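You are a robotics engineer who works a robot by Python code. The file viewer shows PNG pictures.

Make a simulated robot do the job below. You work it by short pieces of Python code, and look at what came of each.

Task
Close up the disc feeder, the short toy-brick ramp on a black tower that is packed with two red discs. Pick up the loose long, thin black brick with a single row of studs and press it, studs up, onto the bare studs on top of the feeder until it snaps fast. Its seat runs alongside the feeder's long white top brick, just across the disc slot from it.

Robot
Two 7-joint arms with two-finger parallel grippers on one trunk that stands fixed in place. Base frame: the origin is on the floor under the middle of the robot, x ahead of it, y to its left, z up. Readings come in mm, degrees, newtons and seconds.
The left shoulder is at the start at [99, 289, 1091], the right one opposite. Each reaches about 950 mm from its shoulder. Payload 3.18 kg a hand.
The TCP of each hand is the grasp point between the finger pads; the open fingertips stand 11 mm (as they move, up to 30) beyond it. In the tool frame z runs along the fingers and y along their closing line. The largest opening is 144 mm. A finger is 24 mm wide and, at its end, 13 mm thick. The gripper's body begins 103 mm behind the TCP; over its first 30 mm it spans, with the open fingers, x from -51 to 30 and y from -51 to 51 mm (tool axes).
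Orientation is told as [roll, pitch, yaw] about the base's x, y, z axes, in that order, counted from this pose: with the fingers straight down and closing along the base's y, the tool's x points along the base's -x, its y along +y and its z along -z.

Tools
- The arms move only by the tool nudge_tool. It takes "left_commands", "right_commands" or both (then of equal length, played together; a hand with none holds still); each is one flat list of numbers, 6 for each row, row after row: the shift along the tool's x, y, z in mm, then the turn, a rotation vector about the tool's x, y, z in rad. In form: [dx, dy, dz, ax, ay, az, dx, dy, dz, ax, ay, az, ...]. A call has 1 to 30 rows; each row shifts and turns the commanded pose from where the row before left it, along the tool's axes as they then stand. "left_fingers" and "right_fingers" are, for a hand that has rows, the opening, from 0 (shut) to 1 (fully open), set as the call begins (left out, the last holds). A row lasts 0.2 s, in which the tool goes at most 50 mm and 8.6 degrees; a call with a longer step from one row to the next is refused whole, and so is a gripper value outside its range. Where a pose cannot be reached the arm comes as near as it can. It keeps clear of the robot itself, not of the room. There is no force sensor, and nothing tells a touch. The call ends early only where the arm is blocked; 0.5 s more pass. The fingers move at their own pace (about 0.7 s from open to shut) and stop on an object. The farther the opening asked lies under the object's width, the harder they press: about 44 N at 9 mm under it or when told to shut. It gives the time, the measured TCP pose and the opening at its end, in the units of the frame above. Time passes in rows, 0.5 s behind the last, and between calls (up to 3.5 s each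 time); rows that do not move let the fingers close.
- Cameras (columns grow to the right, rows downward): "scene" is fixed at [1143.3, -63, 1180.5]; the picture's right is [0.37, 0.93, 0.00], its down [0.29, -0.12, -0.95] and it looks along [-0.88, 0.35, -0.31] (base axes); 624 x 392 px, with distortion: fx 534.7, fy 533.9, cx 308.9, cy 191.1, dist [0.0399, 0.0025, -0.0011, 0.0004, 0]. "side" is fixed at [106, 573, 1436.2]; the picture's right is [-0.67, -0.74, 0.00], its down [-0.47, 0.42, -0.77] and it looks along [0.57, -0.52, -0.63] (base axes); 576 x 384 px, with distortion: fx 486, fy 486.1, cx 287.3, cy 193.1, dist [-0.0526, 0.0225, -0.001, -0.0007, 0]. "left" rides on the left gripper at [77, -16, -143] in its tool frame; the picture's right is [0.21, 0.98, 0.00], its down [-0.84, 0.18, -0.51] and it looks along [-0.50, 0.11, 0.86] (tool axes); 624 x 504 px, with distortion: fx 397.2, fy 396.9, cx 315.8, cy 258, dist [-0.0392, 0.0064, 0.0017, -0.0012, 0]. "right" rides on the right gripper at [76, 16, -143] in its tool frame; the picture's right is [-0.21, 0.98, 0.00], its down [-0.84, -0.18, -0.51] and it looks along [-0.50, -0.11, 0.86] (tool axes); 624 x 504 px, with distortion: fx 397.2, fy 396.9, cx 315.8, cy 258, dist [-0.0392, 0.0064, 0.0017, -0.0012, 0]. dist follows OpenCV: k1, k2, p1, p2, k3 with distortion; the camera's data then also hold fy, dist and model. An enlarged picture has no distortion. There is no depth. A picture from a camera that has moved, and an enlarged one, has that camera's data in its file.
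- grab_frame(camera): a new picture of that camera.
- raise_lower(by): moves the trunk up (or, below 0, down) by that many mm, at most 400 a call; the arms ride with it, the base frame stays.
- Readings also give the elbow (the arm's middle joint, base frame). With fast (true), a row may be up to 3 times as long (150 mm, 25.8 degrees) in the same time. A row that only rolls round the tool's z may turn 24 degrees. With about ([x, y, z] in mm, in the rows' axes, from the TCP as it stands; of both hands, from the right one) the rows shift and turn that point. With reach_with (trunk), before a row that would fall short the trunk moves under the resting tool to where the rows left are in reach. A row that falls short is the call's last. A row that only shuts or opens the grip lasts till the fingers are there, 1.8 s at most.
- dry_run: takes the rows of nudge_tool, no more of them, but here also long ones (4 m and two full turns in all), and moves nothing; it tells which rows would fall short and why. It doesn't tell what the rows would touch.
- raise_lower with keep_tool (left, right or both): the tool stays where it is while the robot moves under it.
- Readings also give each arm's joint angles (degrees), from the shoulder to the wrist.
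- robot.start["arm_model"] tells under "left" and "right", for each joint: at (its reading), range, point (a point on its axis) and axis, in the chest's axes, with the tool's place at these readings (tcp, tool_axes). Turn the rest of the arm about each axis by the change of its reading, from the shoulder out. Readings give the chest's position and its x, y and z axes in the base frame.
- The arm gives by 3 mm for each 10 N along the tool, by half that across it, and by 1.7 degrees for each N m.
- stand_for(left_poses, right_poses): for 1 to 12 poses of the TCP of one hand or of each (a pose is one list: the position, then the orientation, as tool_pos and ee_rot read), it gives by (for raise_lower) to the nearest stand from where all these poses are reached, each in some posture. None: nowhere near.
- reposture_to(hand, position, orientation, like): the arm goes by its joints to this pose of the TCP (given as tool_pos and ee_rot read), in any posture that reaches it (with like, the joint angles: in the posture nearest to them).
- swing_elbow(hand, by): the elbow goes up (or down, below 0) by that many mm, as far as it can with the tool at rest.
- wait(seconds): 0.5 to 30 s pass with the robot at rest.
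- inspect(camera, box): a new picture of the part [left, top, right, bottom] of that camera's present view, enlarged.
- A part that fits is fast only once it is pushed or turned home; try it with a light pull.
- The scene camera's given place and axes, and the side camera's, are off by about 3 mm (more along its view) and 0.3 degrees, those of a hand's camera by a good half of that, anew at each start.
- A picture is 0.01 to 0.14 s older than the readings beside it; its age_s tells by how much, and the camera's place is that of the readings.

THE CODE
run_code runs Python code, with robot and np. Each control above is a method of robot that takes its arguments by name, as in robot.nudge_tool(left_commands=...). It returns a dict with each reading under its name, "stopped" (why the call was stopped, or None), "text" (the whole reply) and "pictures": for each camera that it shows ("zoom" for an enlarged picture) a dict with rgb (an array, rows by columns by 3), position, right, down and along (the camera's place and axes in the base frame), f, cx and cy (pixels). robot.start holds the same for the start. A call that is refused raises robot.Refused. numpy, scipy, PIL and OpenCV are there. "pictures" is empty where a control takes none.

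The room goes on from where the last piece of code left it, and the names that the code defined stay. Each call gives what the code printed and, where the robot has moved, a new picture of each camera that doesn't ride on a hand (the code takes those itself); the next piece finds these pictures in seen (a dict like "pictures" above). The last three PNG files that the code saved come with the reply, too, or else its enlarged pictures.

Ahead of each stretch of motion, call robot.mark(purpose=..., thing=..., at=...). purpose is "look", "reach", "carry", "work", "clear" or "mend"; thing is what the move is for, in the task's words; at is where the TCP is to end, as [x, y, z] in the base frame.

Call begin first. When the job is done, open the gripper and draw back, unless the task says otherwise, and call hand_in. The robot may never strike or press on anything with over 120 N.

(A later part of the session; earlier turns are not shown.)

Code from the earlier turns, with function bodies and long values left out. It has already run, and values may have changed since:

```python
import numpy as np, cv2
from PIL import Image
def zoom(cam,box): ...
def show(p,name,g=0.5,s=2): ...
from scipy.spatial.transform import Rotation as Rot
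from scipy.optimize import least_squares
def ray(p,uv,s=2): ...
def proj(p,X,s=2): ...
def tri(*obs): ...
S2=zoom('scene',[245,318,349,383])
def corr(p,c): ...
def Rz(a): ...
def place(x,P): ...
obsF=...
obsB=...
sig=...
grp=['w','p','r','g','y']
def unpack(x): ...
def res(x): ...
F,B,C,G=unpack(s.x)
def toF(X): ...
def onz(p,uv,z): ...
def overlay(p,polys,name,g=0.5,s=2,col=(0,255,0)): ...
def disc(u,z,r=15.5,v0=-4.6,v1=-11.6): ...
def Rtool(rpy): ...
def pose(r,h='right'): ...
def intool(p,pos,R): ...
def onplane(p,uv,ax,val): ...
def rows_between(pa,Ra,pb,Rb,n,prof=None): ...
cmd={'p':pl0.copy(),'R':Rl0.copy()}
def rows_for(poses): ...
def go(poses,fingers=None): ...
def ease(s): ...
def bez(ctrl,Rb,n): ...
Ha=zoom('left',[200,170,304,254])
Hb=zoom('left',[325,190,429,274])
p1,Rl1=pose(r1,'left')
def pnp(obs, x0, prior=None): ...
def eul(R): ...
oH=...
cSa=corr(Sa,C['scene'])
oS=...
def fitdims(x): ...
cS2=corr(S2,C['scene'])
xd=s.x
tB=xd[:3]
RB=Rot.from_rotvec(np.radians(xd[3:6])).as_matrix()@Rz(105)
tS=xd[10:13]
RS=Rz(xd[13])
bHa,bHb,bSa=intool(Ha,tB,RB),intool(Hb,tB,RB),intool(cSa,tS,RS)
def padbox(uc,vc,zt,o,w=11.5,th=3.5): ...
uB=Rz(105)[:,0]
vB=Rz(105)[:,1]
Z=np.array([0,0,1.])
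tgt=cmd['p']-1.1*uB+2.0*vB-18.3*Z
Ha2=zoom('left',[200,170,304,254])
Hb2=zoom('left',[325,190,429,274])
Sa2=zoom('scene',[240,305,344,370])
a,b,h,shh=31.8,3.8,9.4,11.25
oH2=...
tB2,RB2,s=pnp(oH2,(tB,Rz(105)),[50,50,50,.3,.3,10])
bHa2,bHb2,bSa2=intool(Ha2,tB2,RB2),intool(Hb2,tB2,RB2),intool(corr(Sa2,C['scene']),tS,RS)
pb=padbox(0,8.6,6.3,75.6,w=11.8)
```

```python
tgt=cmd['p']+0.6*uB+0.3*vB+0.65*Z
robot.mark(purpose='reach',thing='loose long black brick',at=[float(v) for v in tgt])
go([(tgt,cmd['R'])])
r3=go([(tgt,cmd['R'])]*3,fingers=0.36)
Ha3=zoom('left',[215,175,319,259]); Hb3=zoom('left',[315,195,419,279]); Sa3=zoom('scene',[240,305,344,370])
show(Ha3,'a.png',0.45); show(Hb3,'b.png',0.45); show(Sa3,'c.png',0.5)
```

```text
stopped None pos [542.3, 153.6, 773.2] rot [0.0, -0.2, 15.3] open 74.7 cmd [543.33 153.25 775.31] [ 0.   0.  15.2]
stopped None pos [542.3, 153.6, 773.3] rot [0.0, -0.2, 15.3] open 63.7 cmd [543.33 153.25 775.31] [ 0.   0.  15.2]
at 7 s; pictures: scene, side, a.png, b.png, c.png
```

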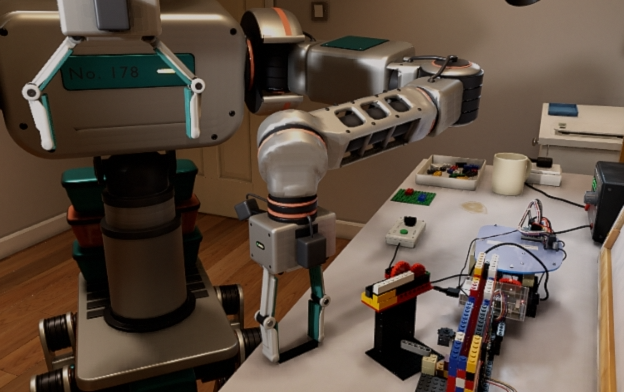

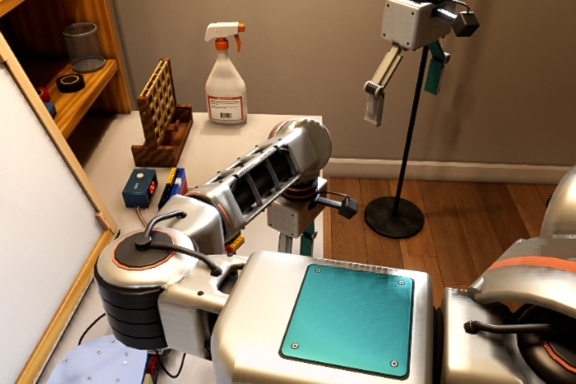

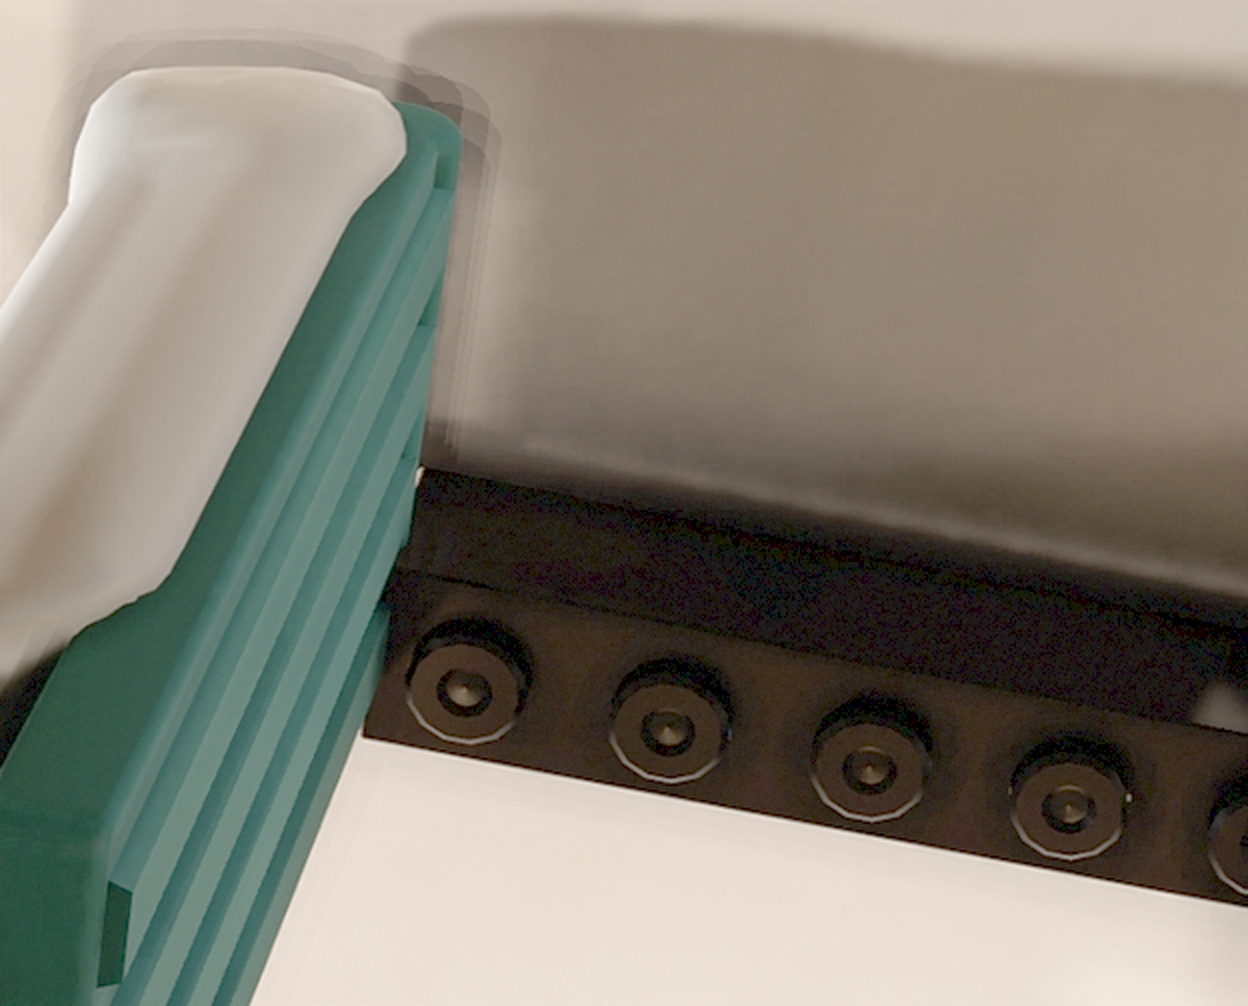

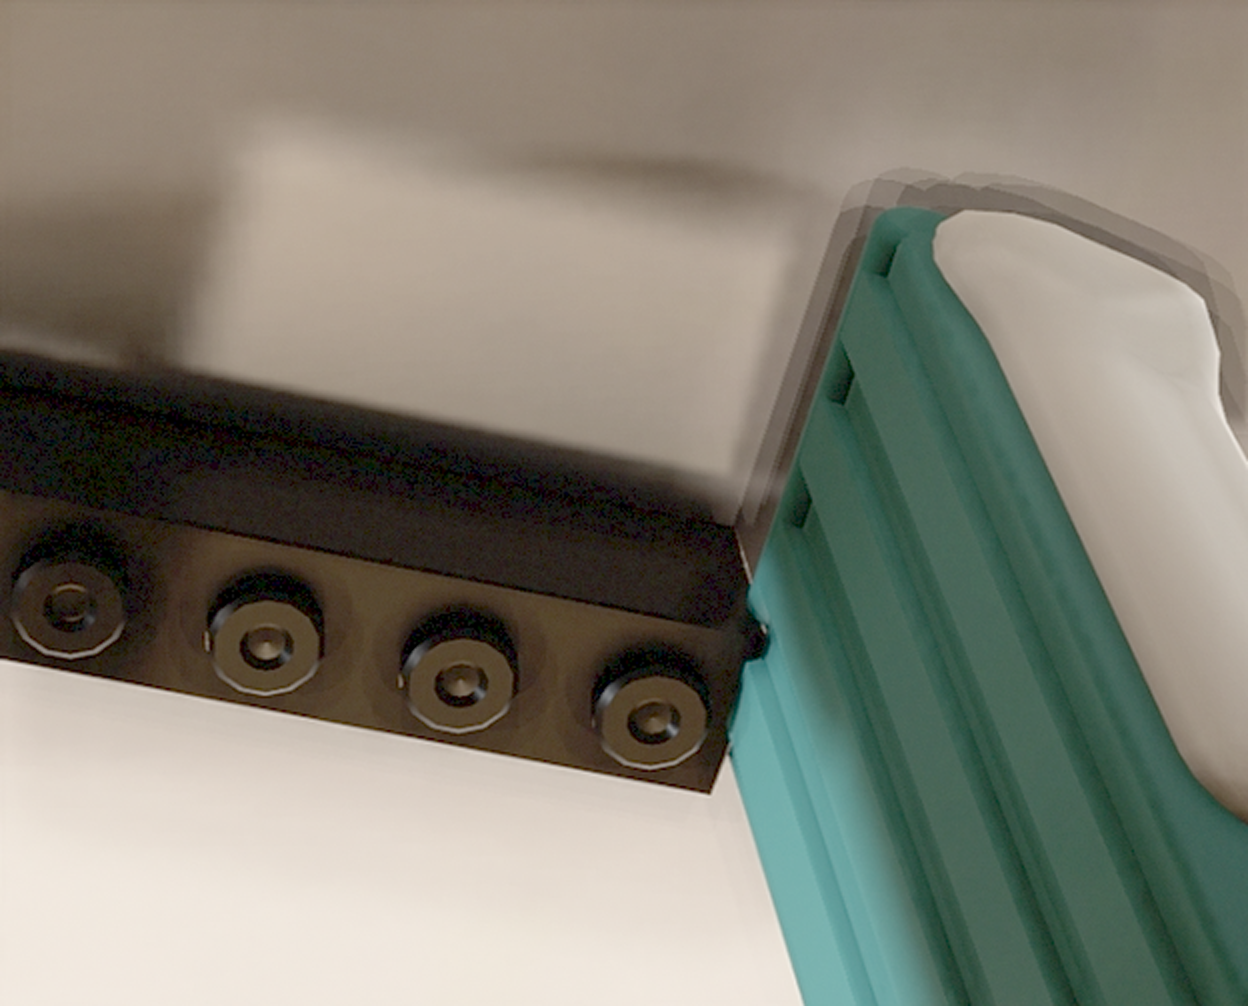

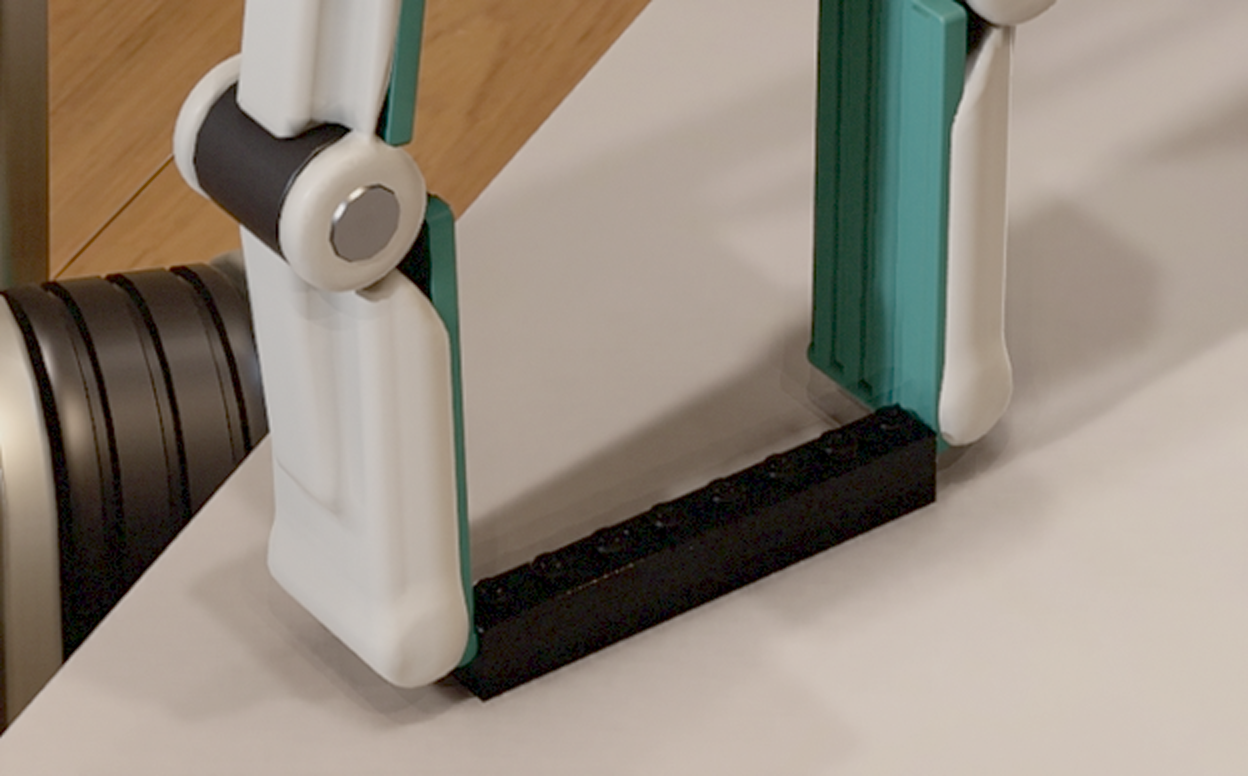

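```python
oH3=[(Ha3,(-a,b,0),(421,466)),(Ha3,(-a,-b,h),(362,737)),(Ha3,(-28,0,shh),(464,692)),(Ha3,(-20,0,shh),(668,732)),(Ha3,(-12,0,shh),(870,770)),(Ha3,(-4,0,shh),(1068,808)),
 (Hb3,(a,-b,h),(712,795)),(Hb3,(28,0,shh),(651,721)),(Hb3,(20,0,shh),(459,684)),(Hb3,(12,0,shh),(265,646)),(Hb3,(4,0,shh),(69,608))]
tB3,RB3,s=pnp(oH3,(tB,Rz(105)),[50,50,50,.3,.3,10]); print(tB3,eul(RB3),s.fun)
bHa3,bHb3,bSa3=intool(Ha3,tB3,RB3),intool(Hb3,tB3,RB3),intool(corr(Sa3,C['scene']),tS,RS)
print('+y,+x',tri((bHb3,(903,243)),(bSa3,(819,354))))
grasp_cmd=cmd['p'].copy()
seat=place(F,[28,0,0])[0]
hov=grasp_cmd+(seat-B[:3])+33*Z
poses=bez([grasp_cmd+150*Z,hov+[-15,-30,40],hov],Rtool([0,0,15.1]),12)
print(np.array([toF(p-grasp_cmd+B[:3])[0] for p,_ in poses]))
d=robot.dry_run(left_commands=rows_for(poses)); print(d['text'])
if 'every row is in reach' in d['text']:
    robot.mark(purpose='carry',thing='long black brick to its seat on the disc feeder',at=[float(v) for v in hov-33*Z])
    r4=go(poses)
    H4=robot.grab_frame(camera='left')['pictures']['left']; show(H4,'a.png',0.6)
    Sa4=zoom('scene',[335,235,439,300]); show(Sa4,'b.png',0.5)
```

```text
[553.5  155.61 740.54] [ -0.11   0.   104.87] [ 0.5   0.3   0.01 -0.76  0.13  0.09 -0.66 -0.64 -1.36  0.27  0.07  0.81 -2.36 -1.11  0.83  0.04  0.44 -0.15  0.28  0.32  0.32  0.45  0.01 -0.03  0.01  0.09
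 -0.34 -0.01]
+y,+x (array([32.71, 20.45,  6.78]), array([0.03, 0.03]))
[[ -59.63   73.87 -111.54]
 [ -59.36   73.64  -98.72]
 [ -58.29   72.75  -79.4 ]
 [ -55.67   70.59  -55.37]
 [ -50.65   66.42  -28.61]
 [ -42.35   59.52   -1.52]
 [ -30.13   49.34   22.88]
 [ -14.13   35.94   40.67]
 [   3.47   21.1    47.65]
 [  17.75    8.91   43.77]
 [  25.63    2.08   36.4 ]
 [  28.     -0.     33.  ]]
every row is in reach
stopped None pos [590.0, 257.5, 923.1] rot [0.0, 0.0, 15.3] open 63.7 cmd [592.23 256.93 924.49] [ 0.   0.  15.1]
at 10 s; pictures: scene, side, a.png, b.png
```

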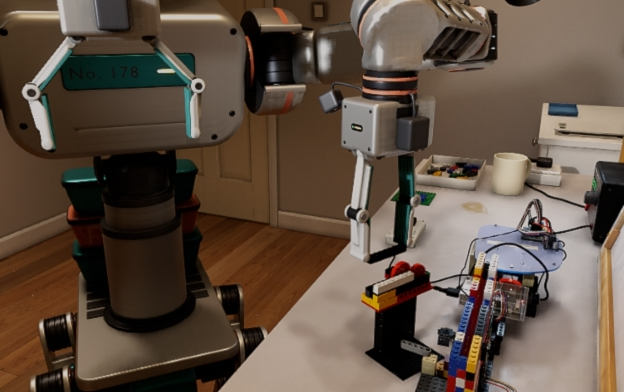

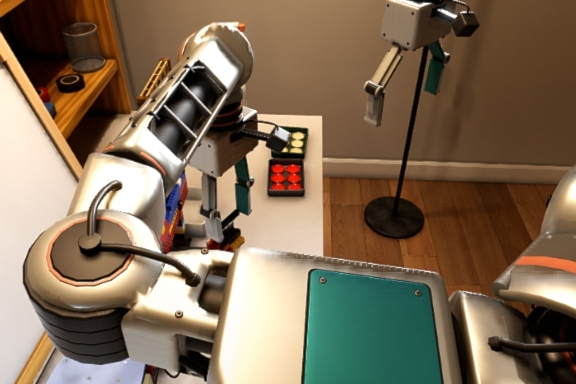

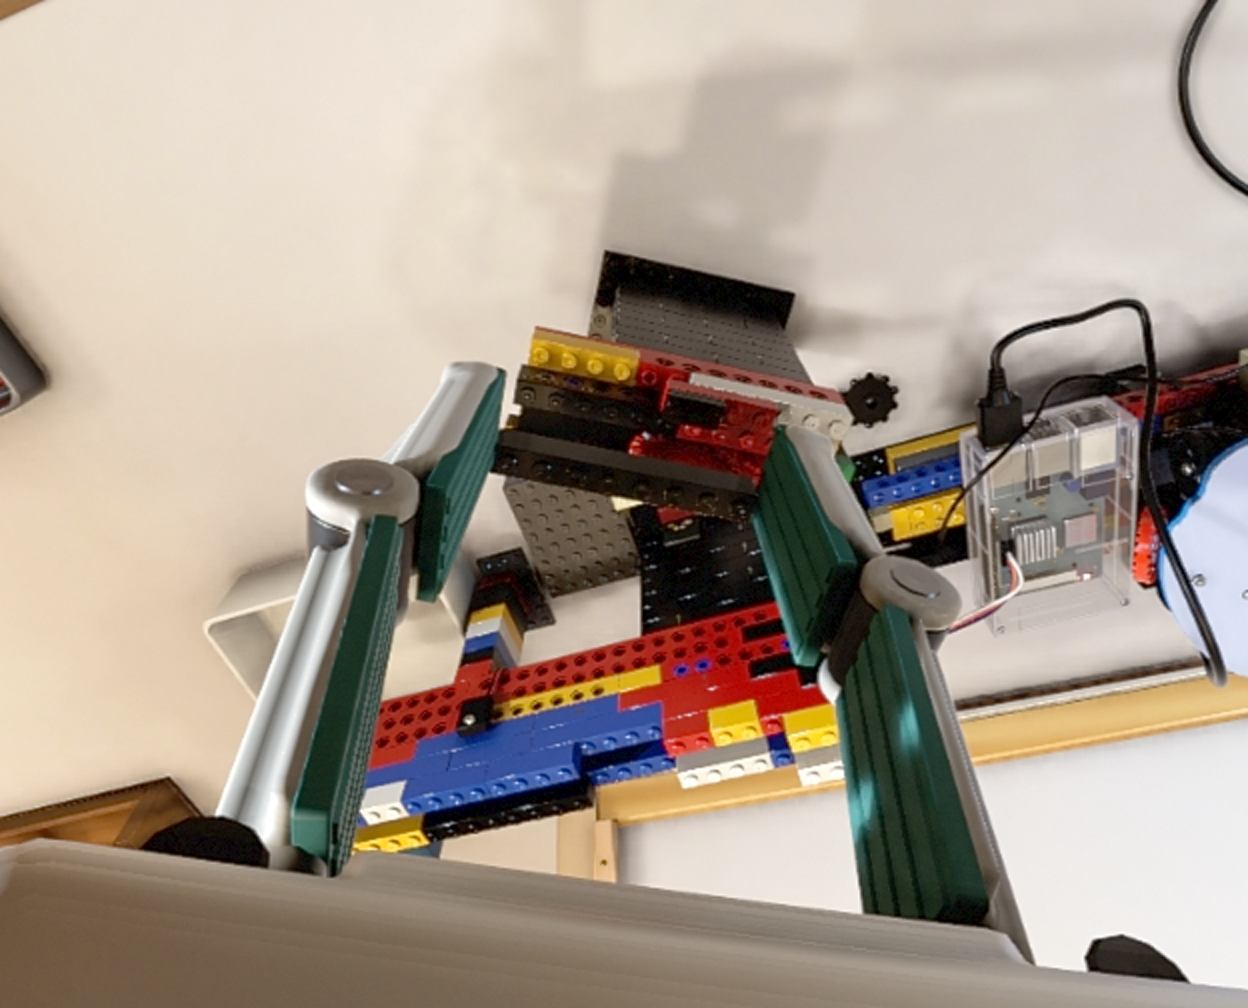

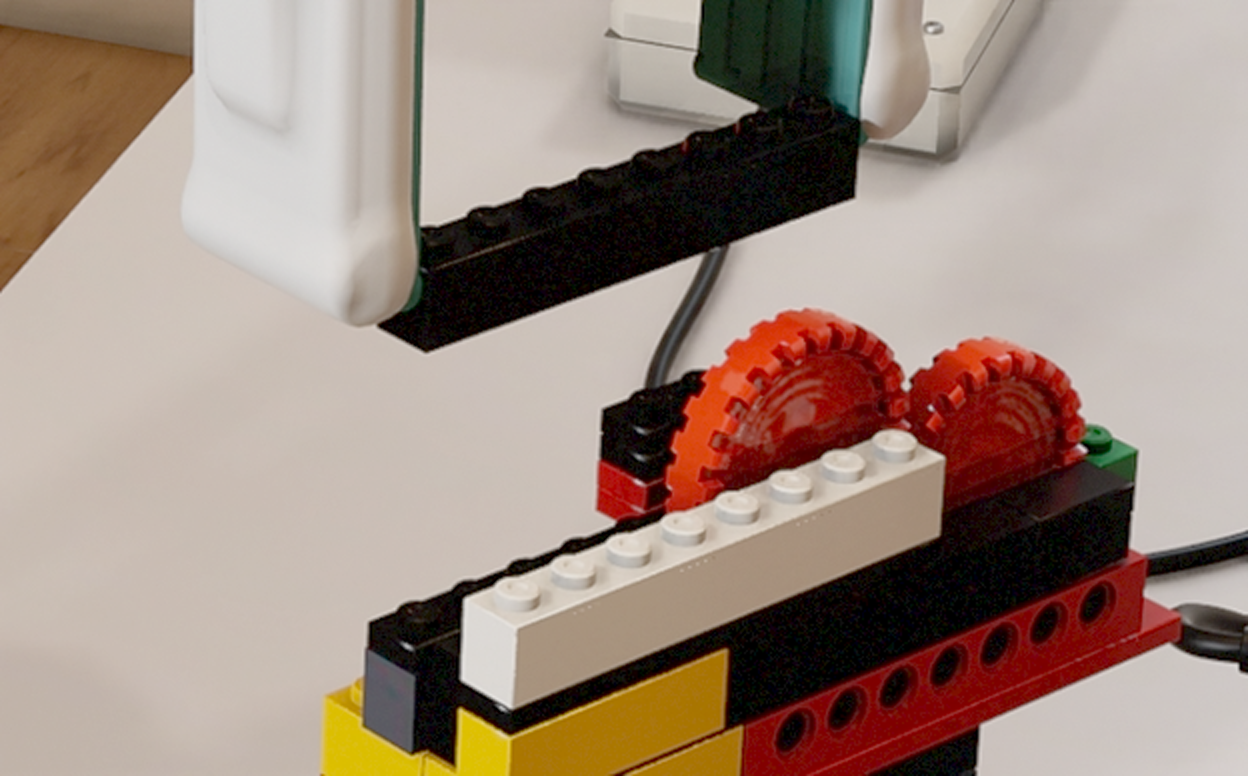

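```python
Ha4=zoom('left',[235,160,339,244]); Hb4=zoom('left',[305,180,409,264]); Da4=zoom('side',[180,195,276,259])
show(Ha4,'a.png',0.42); show(Hb4,'b.png',0.42); show(Da4,'c.png',0.5)
```

```text
at 10 s; pictures: a.png, b.png, c.png
```

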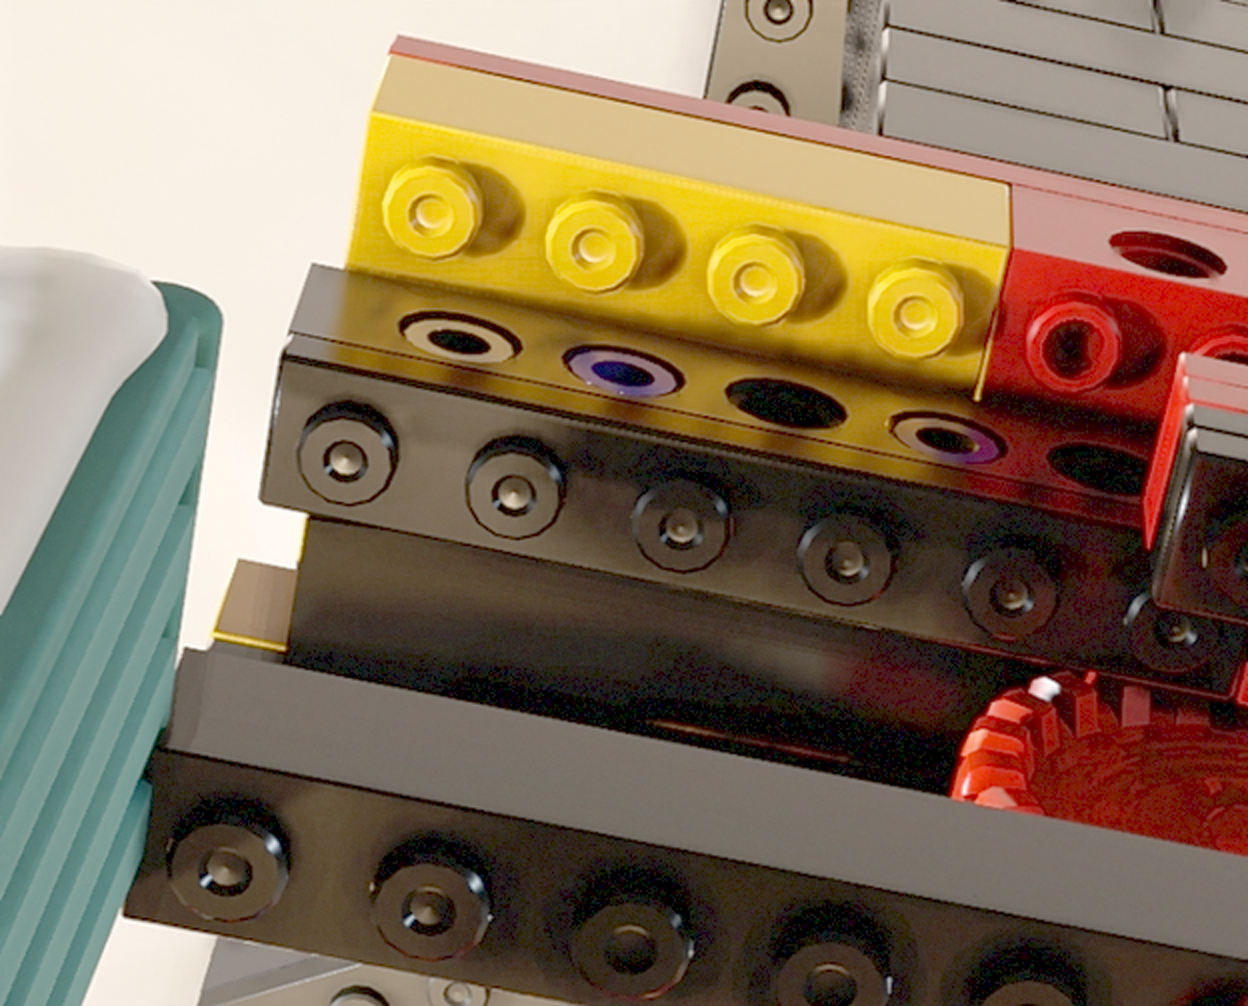

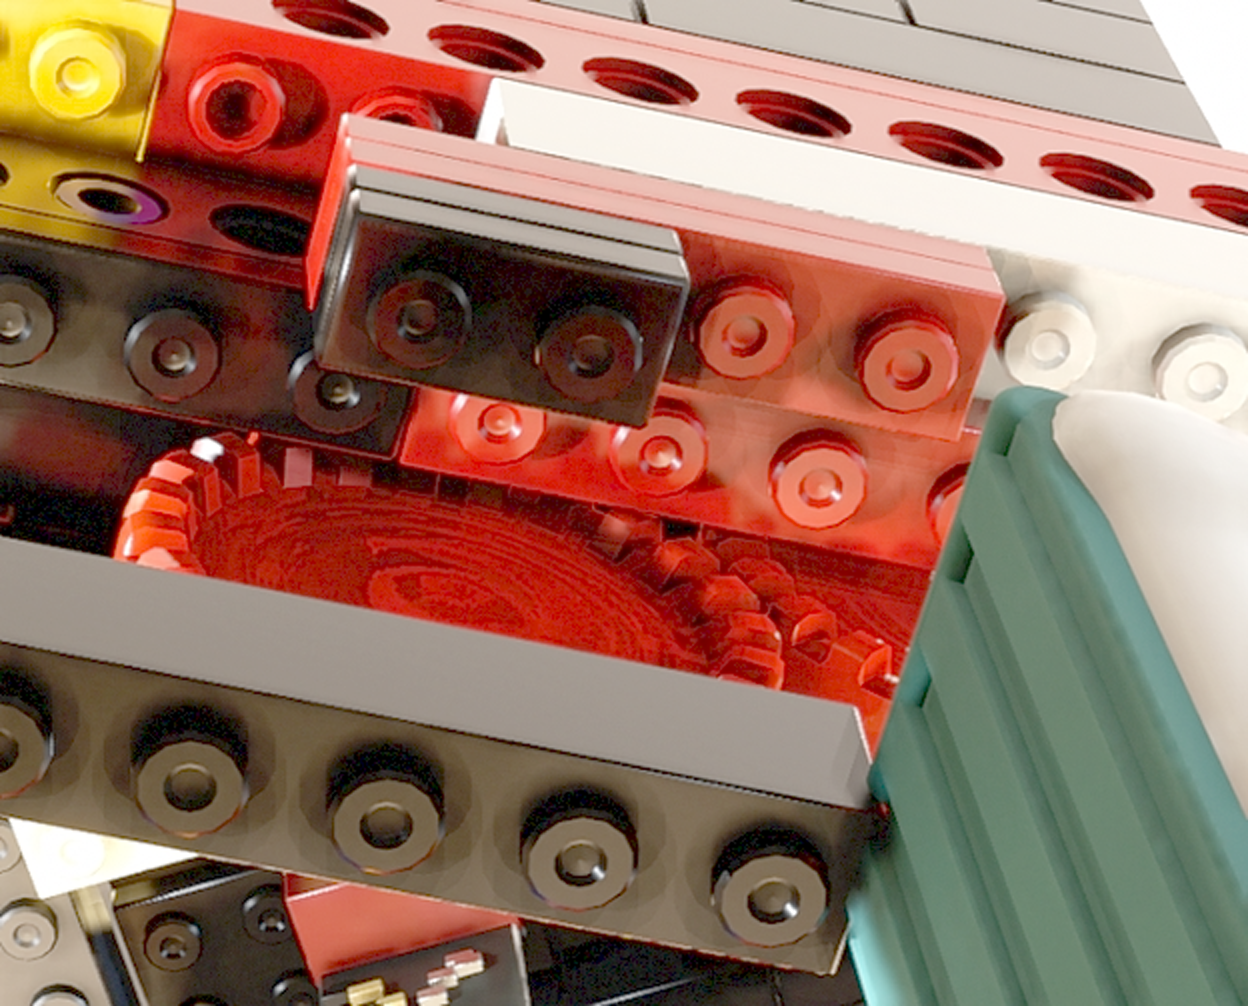

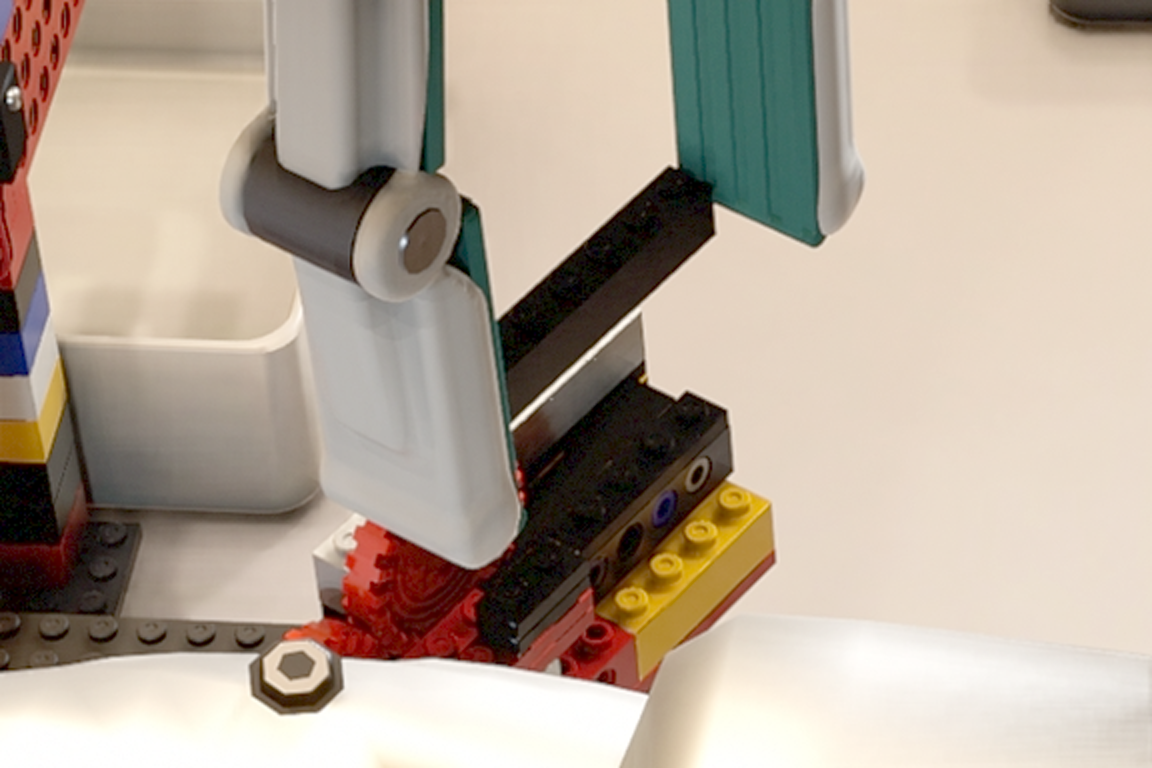

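```python
sh=1.8
def fixP(P):
    P=list(P)
    if P[3]==1.7: P[3]=sh
    for i in (1,2):
        if abs(abs(P[i])-3.9)<1e-6: P[i]=np.sign(P[i])*3.82
    if abs(P[1]-59.9)<1e-6: P[1]=59.82
    if P[3]==-9.6: P[3]=-9.45
    return tuple(P)
base=[(c,p,fixP(P),uv) for c,p,P,uv in obsF]
now=[('h',Ha4,('s',8*i,0,sh),uv) for i,uv in enumerate([(344,461),(513,495),(681,529),(846,563),(1010,596),(1174,630)])]
now+=[('h',Ha4,('y',8*i,0,sh),uv) for i,uv in enumerate([(429,213),(592,247),(753,281),(914,315)])]
now+=[('h',Hb4,('s',8*(i+4),0,sh),uv) for i,uv in enumerate([(173,357),(336,389),(498,421),(658,453),(818,485)])]
now+=[('h',Hb4,('y',24,0,sh),(76,74)),('h',Hb4,('p',0,0,sh),(419,319)),('h',Hb4,('p',8,0,sh),(589,353)),('h',Hb4,('r',0,0,sh),(744,335)),('h',Hb4,('r',8,0,sh),(907,368))]
now+=[('side',Da4,('y',8*i,0,sh),uv) for i,uv in enumerate([(734,495),(700,530),(666,564),(631,599)])]
now+=[('scene',Sa4,('w',8*i,0,sh),uv) for i,uv in [(0,(518,589)),(3,(684,525)),(7,(895,442))]]
held=[('h',Ha4,(-28,0,shh),(226,873)),('h',Ha4,(-20,0,shh),(428,912)),('h',Ha4,(-12,0,shh),(630,950)),('h',Ha4,(-a,b,0),(185,648)),('h',Ha4,(-a,-b,h),(123,915)),
 ('h',Hb4,(4,0,shh),(189,787)),('h',Hb4,(12,0,shh),(385,824)),('h',Hb4,(20,0,shh),(579,862)),('h',Hb4,(28,0,shh),(770,899)),('h',Hb4,(a,b,0),(856,706)),('h',Hb4,(a,-b,h),(834,974)),
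 ('scene',Sa4,(-a,-b,0),(427,352)),('scene',Sa4,(a,-b,0),(856,197)),('scene',Sa4,(a,-b,h),(859,118)),('side',Da4,(-a,-b,h),(670,166)),('side',Da4,(-a,b,0),(716,233))]
cams2=['scene','side','left','h']; sig['h']=[3,3,4,.25,.25,.25]
def solve(now,held,z0):
    def f(x):
        Fx=x[:4]; Cx={c:x[4+6*i:10+6*i] for i,c in enumerate(cams2)}; Gx={g:x[28+3*i:31+3*i] for i,g in enumerate(grp)}; Gx['s']=np.zeros(3)
        hb=x[43:49]; Rh=Rot.from_euler('xyz',hb[3:],degrees=True).as_matrix(); r=[]; cache={}
        def cam(c,p):
            if id(p) not in cache: cache[id(p)]=corr(p,Cx[c])
            return cache[id(p)]
        for c,p,P,uv in base+now: r+=list((proj(cam(c,p),place(Fx,Gx[P[0]]+np.array(P[1:])))[0]-uv)/1.2)
        for c,p,P,uv in held: r+=list((proj(cam(c,p),place(Fx,Rh@np.array(P)+hb[:3]))[0]-uv)/1.2)
        for c in cams2: r+=list(Cx[c]/sig[c])
        return np.array(r)
    x0=np.r_[F,C['scene'],C['side'],C['left'],np.zeros(6),np.concatenate([G[g] for g in grp]),28,0,z0,0,0,0]
    s=least_squares(f,x0,loss='soft_l1'); sd=np.sqrt(np.diag(np.linalg.inv(s.jac.T@s.jac)))
    n=2*len(base); print('F',s.x[:4]); print('G',s.x[28:43].reshape(-1,3)); print('held',s.x[43:],'sd',sd[43:]); print('res now',s.fun[n:n+2*len(now)]*1.2); print('res held',s.fun[n+2*len(now):-24]*1.2)
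    return s.x
x4=solve(now,held,33)
```

```text
F [608.48 232.59 854.67 104.9 ]
G [[ -1.63 -16.17   9.88]
 [ 41.52   8.04   9.24]
 [ 57.53   8.11   3.23]
 [ 96.43  -8.02  -4.9 ]
 [  1.48   8.01 -13.2 ]]
held [28.15  0.5  34.25 -0.18 -0.39  0.12] sd [0.1  0.11 0.14 0.34 0.16 0.09]
res now [ 1.02  0.6   0.32  0.34 -0.7  -0.18 -0.05 -0.97  0.31 -1.02 -0.62 -2.33  0.71  0.77  0.16  0.35  0.36 -0.32 -0.67 -1.25 -0.25 -0.61 -0.02  0.11 -0.05  0.58
  0.65  0.8   0.11  0.77 -0.33  0.88 -0.51  0.23 -0.04  0.76 -0.41 -0.59  0.47 -0.19 -0.14  3.62 -0.01  1.76 -0.29  1.31 -0.    0.29 -0.44 -1.23 -0.31 -1.48
  0.09 -0.24]
res held [-0.74 -0.95  0.37 -1.02 -0.34 -0.44 -1.85 -0.27  0.6   1.83  0.36  0.55  0.56  1.16  1.03  0.43  2.81  0.38 -1.3  -0.19 -2.78 -1.28 -0.6   0.86 -0.51 -0.53
  0.74 -0.47 -1.76 -0.37 -0.58  2.79]
at 10 s; pictures: none, as the robot has not moved
```

```python
uF=Rz(104.9)[:,0]; vF=Rz(104.9)[:,1]
def adj(du,dv,dz,rx=0,ry=0,rz=0):
    # shift and turn of the held brick, in the seat's axes
    dR=Rot.from_rotvec(np.radians(rx*uF+ry*vF+rz*Z)).as_matrix()
    off=cmd['R']@np.array([-8.8,0,34.5])
    return cmd['p']+off-dR@off+du*uF+dv*vF+dz*Z, dR@cmd['R']
tp,tR=adj(-0.15,-0.65,-22,ry=0.2,rz=-0.1)
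r5=go(bez([tp+12*Z,tp],tR,5))
Ha5=zoom('left',[235,175,339,259]); Hb5=zoom('left',[305,190,409,274]); Da5=zoom('side',[180,195,276,259]); Sa5=zoom('scene',[335,235,439,300])
show(Ha5,'a.png',0.42); show(Hb5,'b.png',0.42)
def two(pa,pb,name,g=0.5):
    ims=[cv2.resize((255*(p['rgb']/255.)**g).astype(np.uint8),None,fx=2,fy=2,interpolation=cv2.INTER_CUBIC) for p in (pa,pb)]
    W=max(i.shape[1] for i in ims); Image.fromarray(np.vstack([np.pad(i,((0,0),(0,W-i.shape[1]),(0,0))) for i in ims])).save(name)
show(Sa5,'c.png',0.5)
```

```text
stopped None pos [593.1, 257.1, 901.8] rot [0.1, 0.2, 15.2] open 63.7 cmd [592.86 257.08 902.49] [-0.2  0.  15. ]
at 11 s; pictures: scene, side, a.png, b.png, c.png
```

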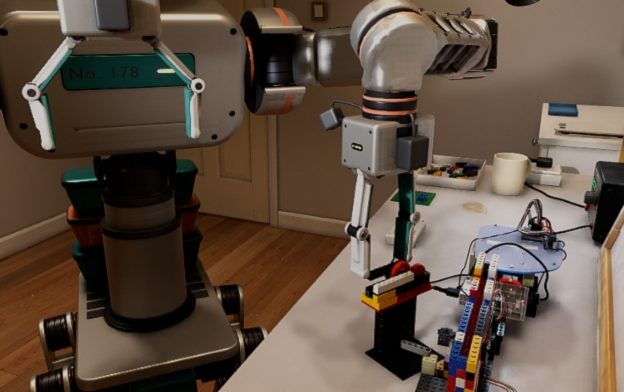

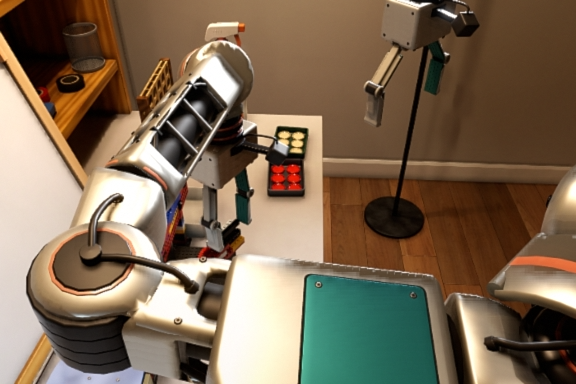

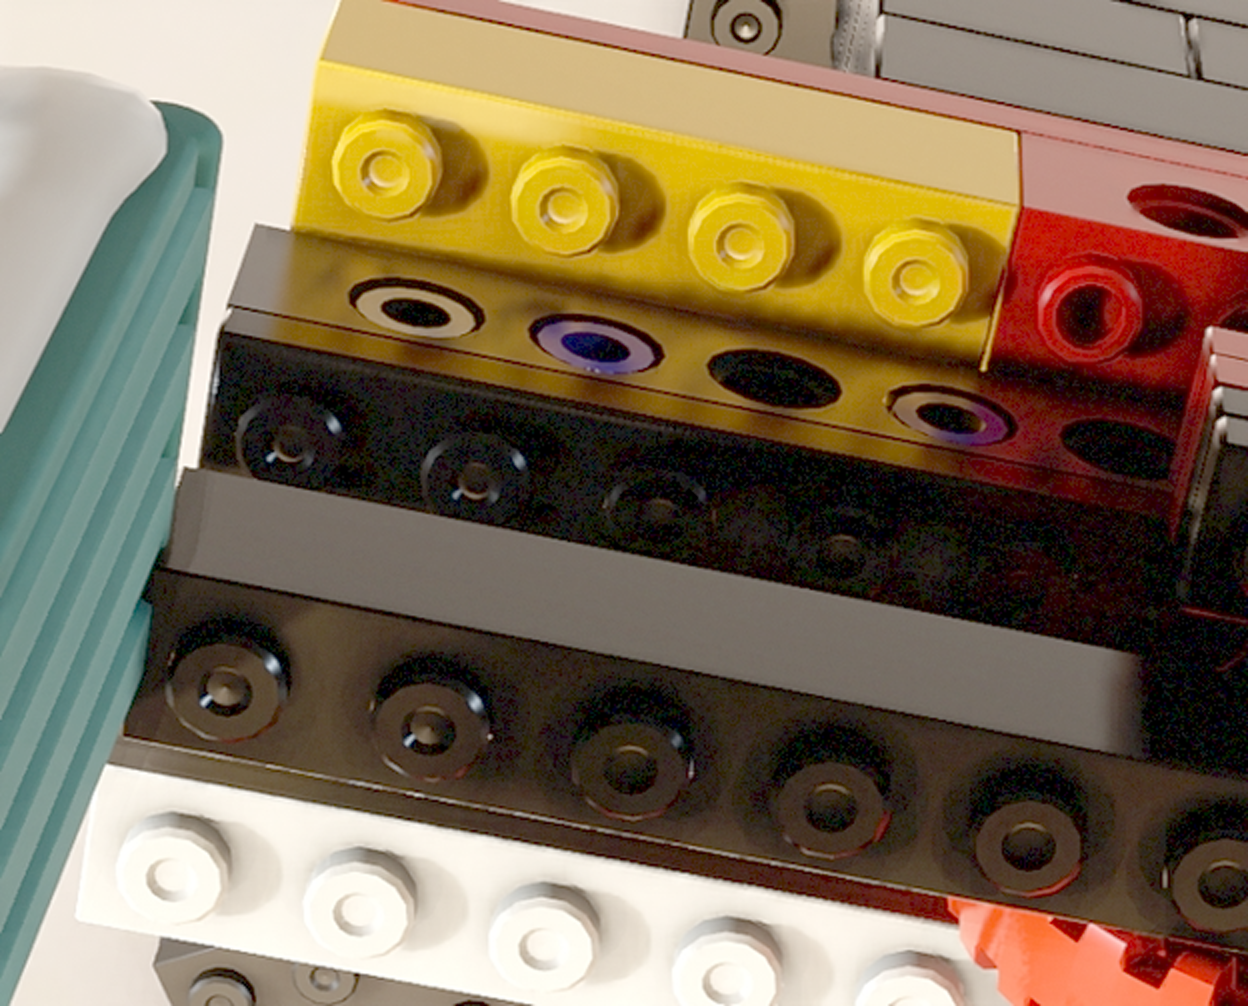

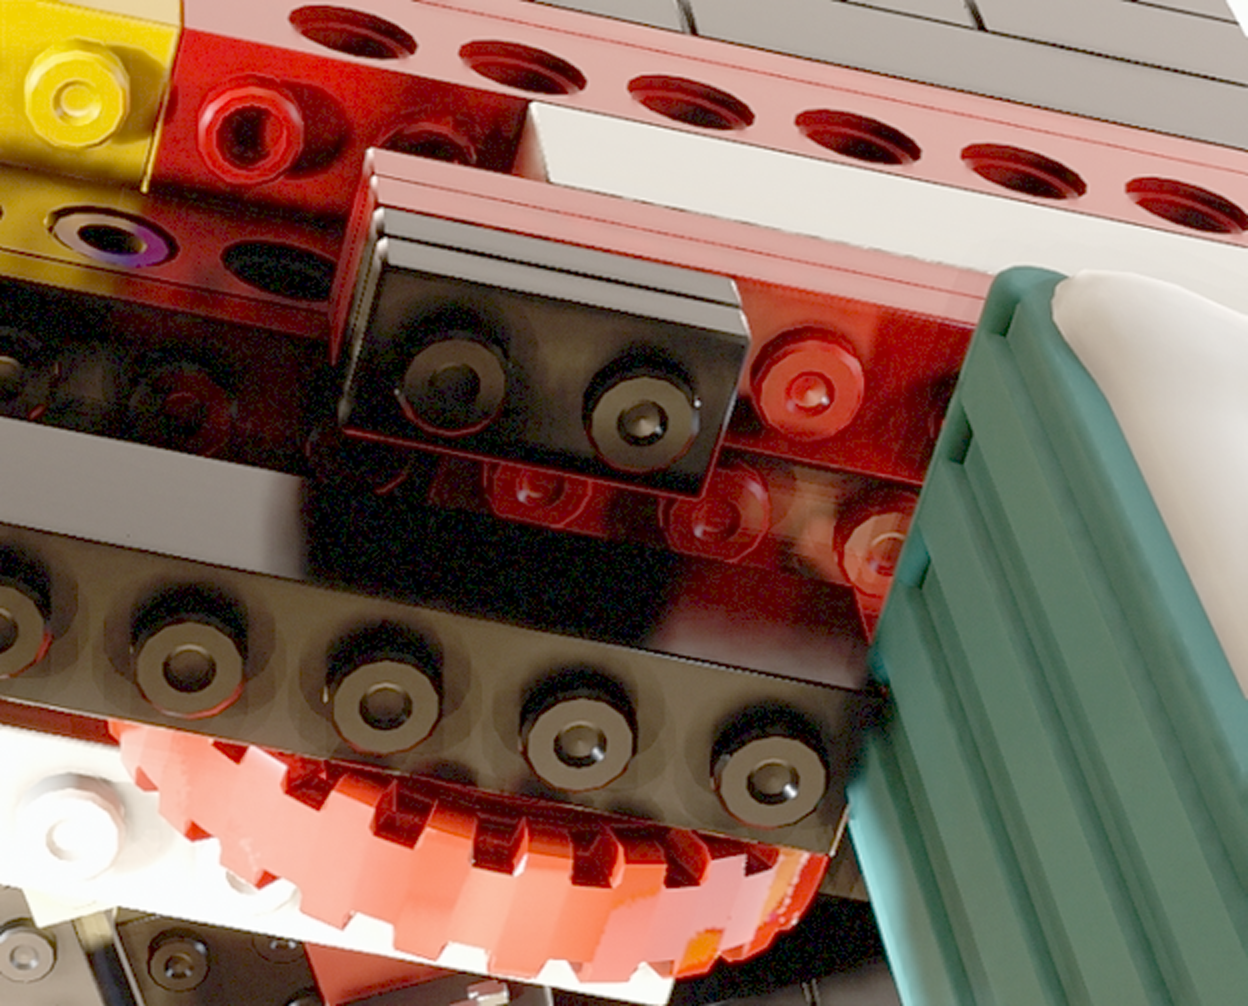

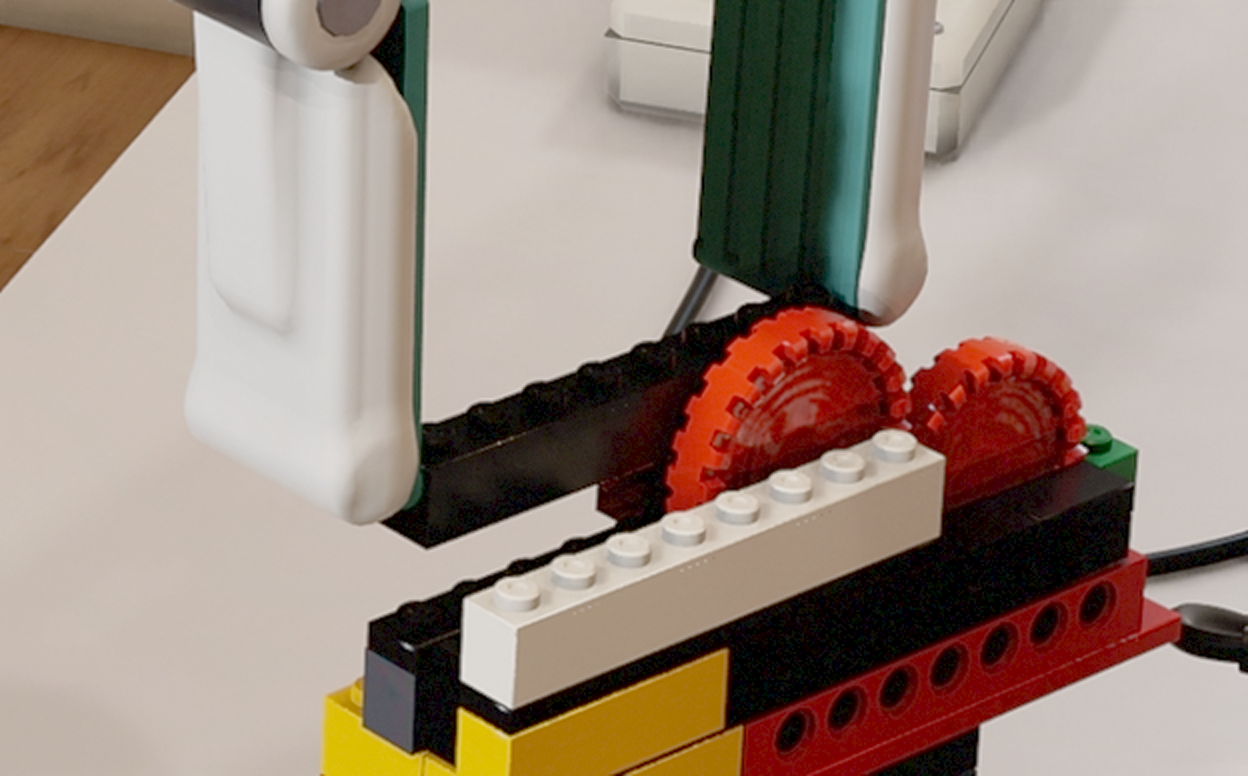

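```python
now5=[('h',Ha5,('s',8*i,0,sh),uv) for i,uv in enumerate([(288,446),(474,483)])]
now5+=[('h',Ha5,('y',8*i,0,sh),uv) for i,uv in enumerate([(384,171),(563,208),(740,244),(914,280)])]
now5+=[('h',Ha5,('w',8*i,0,sh),uv) for i,uv in enumerate([(170,877),(357,912),(542,947),(725,982)])]
now5+=[('h',Hb5,('y',24,0,sh),(76,100)),('h',Hb5,('p',0,0,sh),(453,385)),('h',Hb5,('p',8,0,sh),(641,423)),('h',Hb5,('r',0,0,sh),(808,395)),('h',Hb5,('s',48,0,sh),(538,484)),('h',Hb5,('s',56,0,sh),(715,518)),('h',Hb5,('s',64,0,sh),(889,553))]
now5+=[o for o in now if o[0]!='h']
held5=[('h',Ha5,(-28+8*i,0,shh),uv) for i,uv in enumerate([(225,692),(428,731),(630,769),(829,807),(1027,845)])]+[('h',Ha5,(-a,b,0),(185,467)),('h',Ha5,(-a,-b,h),(123,735))]
held5+=[('h',Hb5,(4+8*i,0,shh),uv) for i,uv in enumerate([(189,668),(385,706),(579,743),(770,781)])]+[('h',Hb5,(a,-b,h),(833,856)),('h',Hb5,(a,b,0),(856,587)),('scene',Sa5,(-a,-b,0),(427,549))]
x5=solve(now5,held5,12)
show(Da5,'a.png',0.45)
```

```text
F [608.35 232.1  854.11 104.84]
G [[ -1.55 -16.19   9.94]
 [ 41.52   7.97   9.32]
 [ 57.49   8.07   3.19]
 [ 96.44  -8.02  -4.9 ]
 [  1.49   7.97 -13.14]]
held [28.29 -0.79 12.13 -0.24 -0.5   0.17] sd [0.06 0.08 0.14 0.35 0.21 0.12]
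res now [ 1.58  1.15  0.68  0.83  0.79 -0.01 -0.14 -0.48 -0.57 -0.26  0.53 -0.34  0.46  0.26 -0.28  0.19 -0.64 -0.19 -0.6  -0.87 -0.12  0.53  0.    0.13 -0.26 -0.29
  0.14 -1.    0.25 -0.21 -0.82  0.65 -0.38  0.22 -0.24  3.42 -0.11  1.53 -0.41  1.06 -0.14  0.01 -0.59 -1.29 -0.36 -1.64  0.19 -0.53]
res held [-0.25 -1.14  0.02 -0.77 -0.49  0.26  0.25  0.95  0.26  1.3  -1.49 -0.6   0.09  0.58 -0.28 -0.25  0.21 -0.19  1.01  0.54  3.15 -0.05 -1.26 -1.38 -0.02  0.37
  0.87  0.8 ]
at 11 s; pictures: a.png
```

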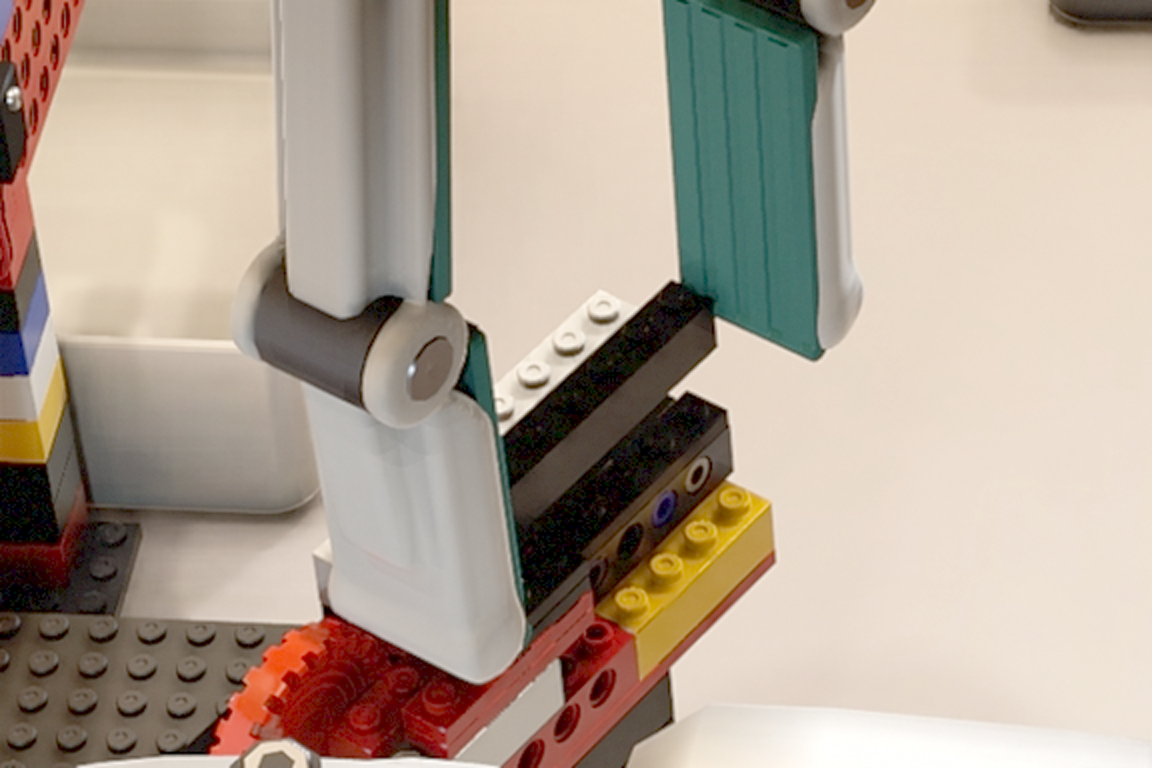

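```python
tp,tR=adj(-0.25,0.6,-9.1,ry=0.25,rz=-0.1)
r6=go(bez([tp+5*Z,tp],tR,4))
Ha6=zoom('left',[235,175,339,259]); Hb6=zoom('left',[305,190,409,274]); Da6=zoom('side',[180,195,276,259]); Sa6=zoom('scene',[335,235,439,300])
show(Ha6,'a.png',0.42); show(Hb6,'b.png',0.42); show(Sa6,'c.png',0.5)
```

```text
stopped None pos [590.4, 257.7, 892.7] rot [-0.5, 0.0, 14.8] open 63.7 cmd [592.3  256.85 893.39] [-0.45  0.   14.9 ]
at 12 s; pictures: scene, side, a.png, b.png, c.png
```

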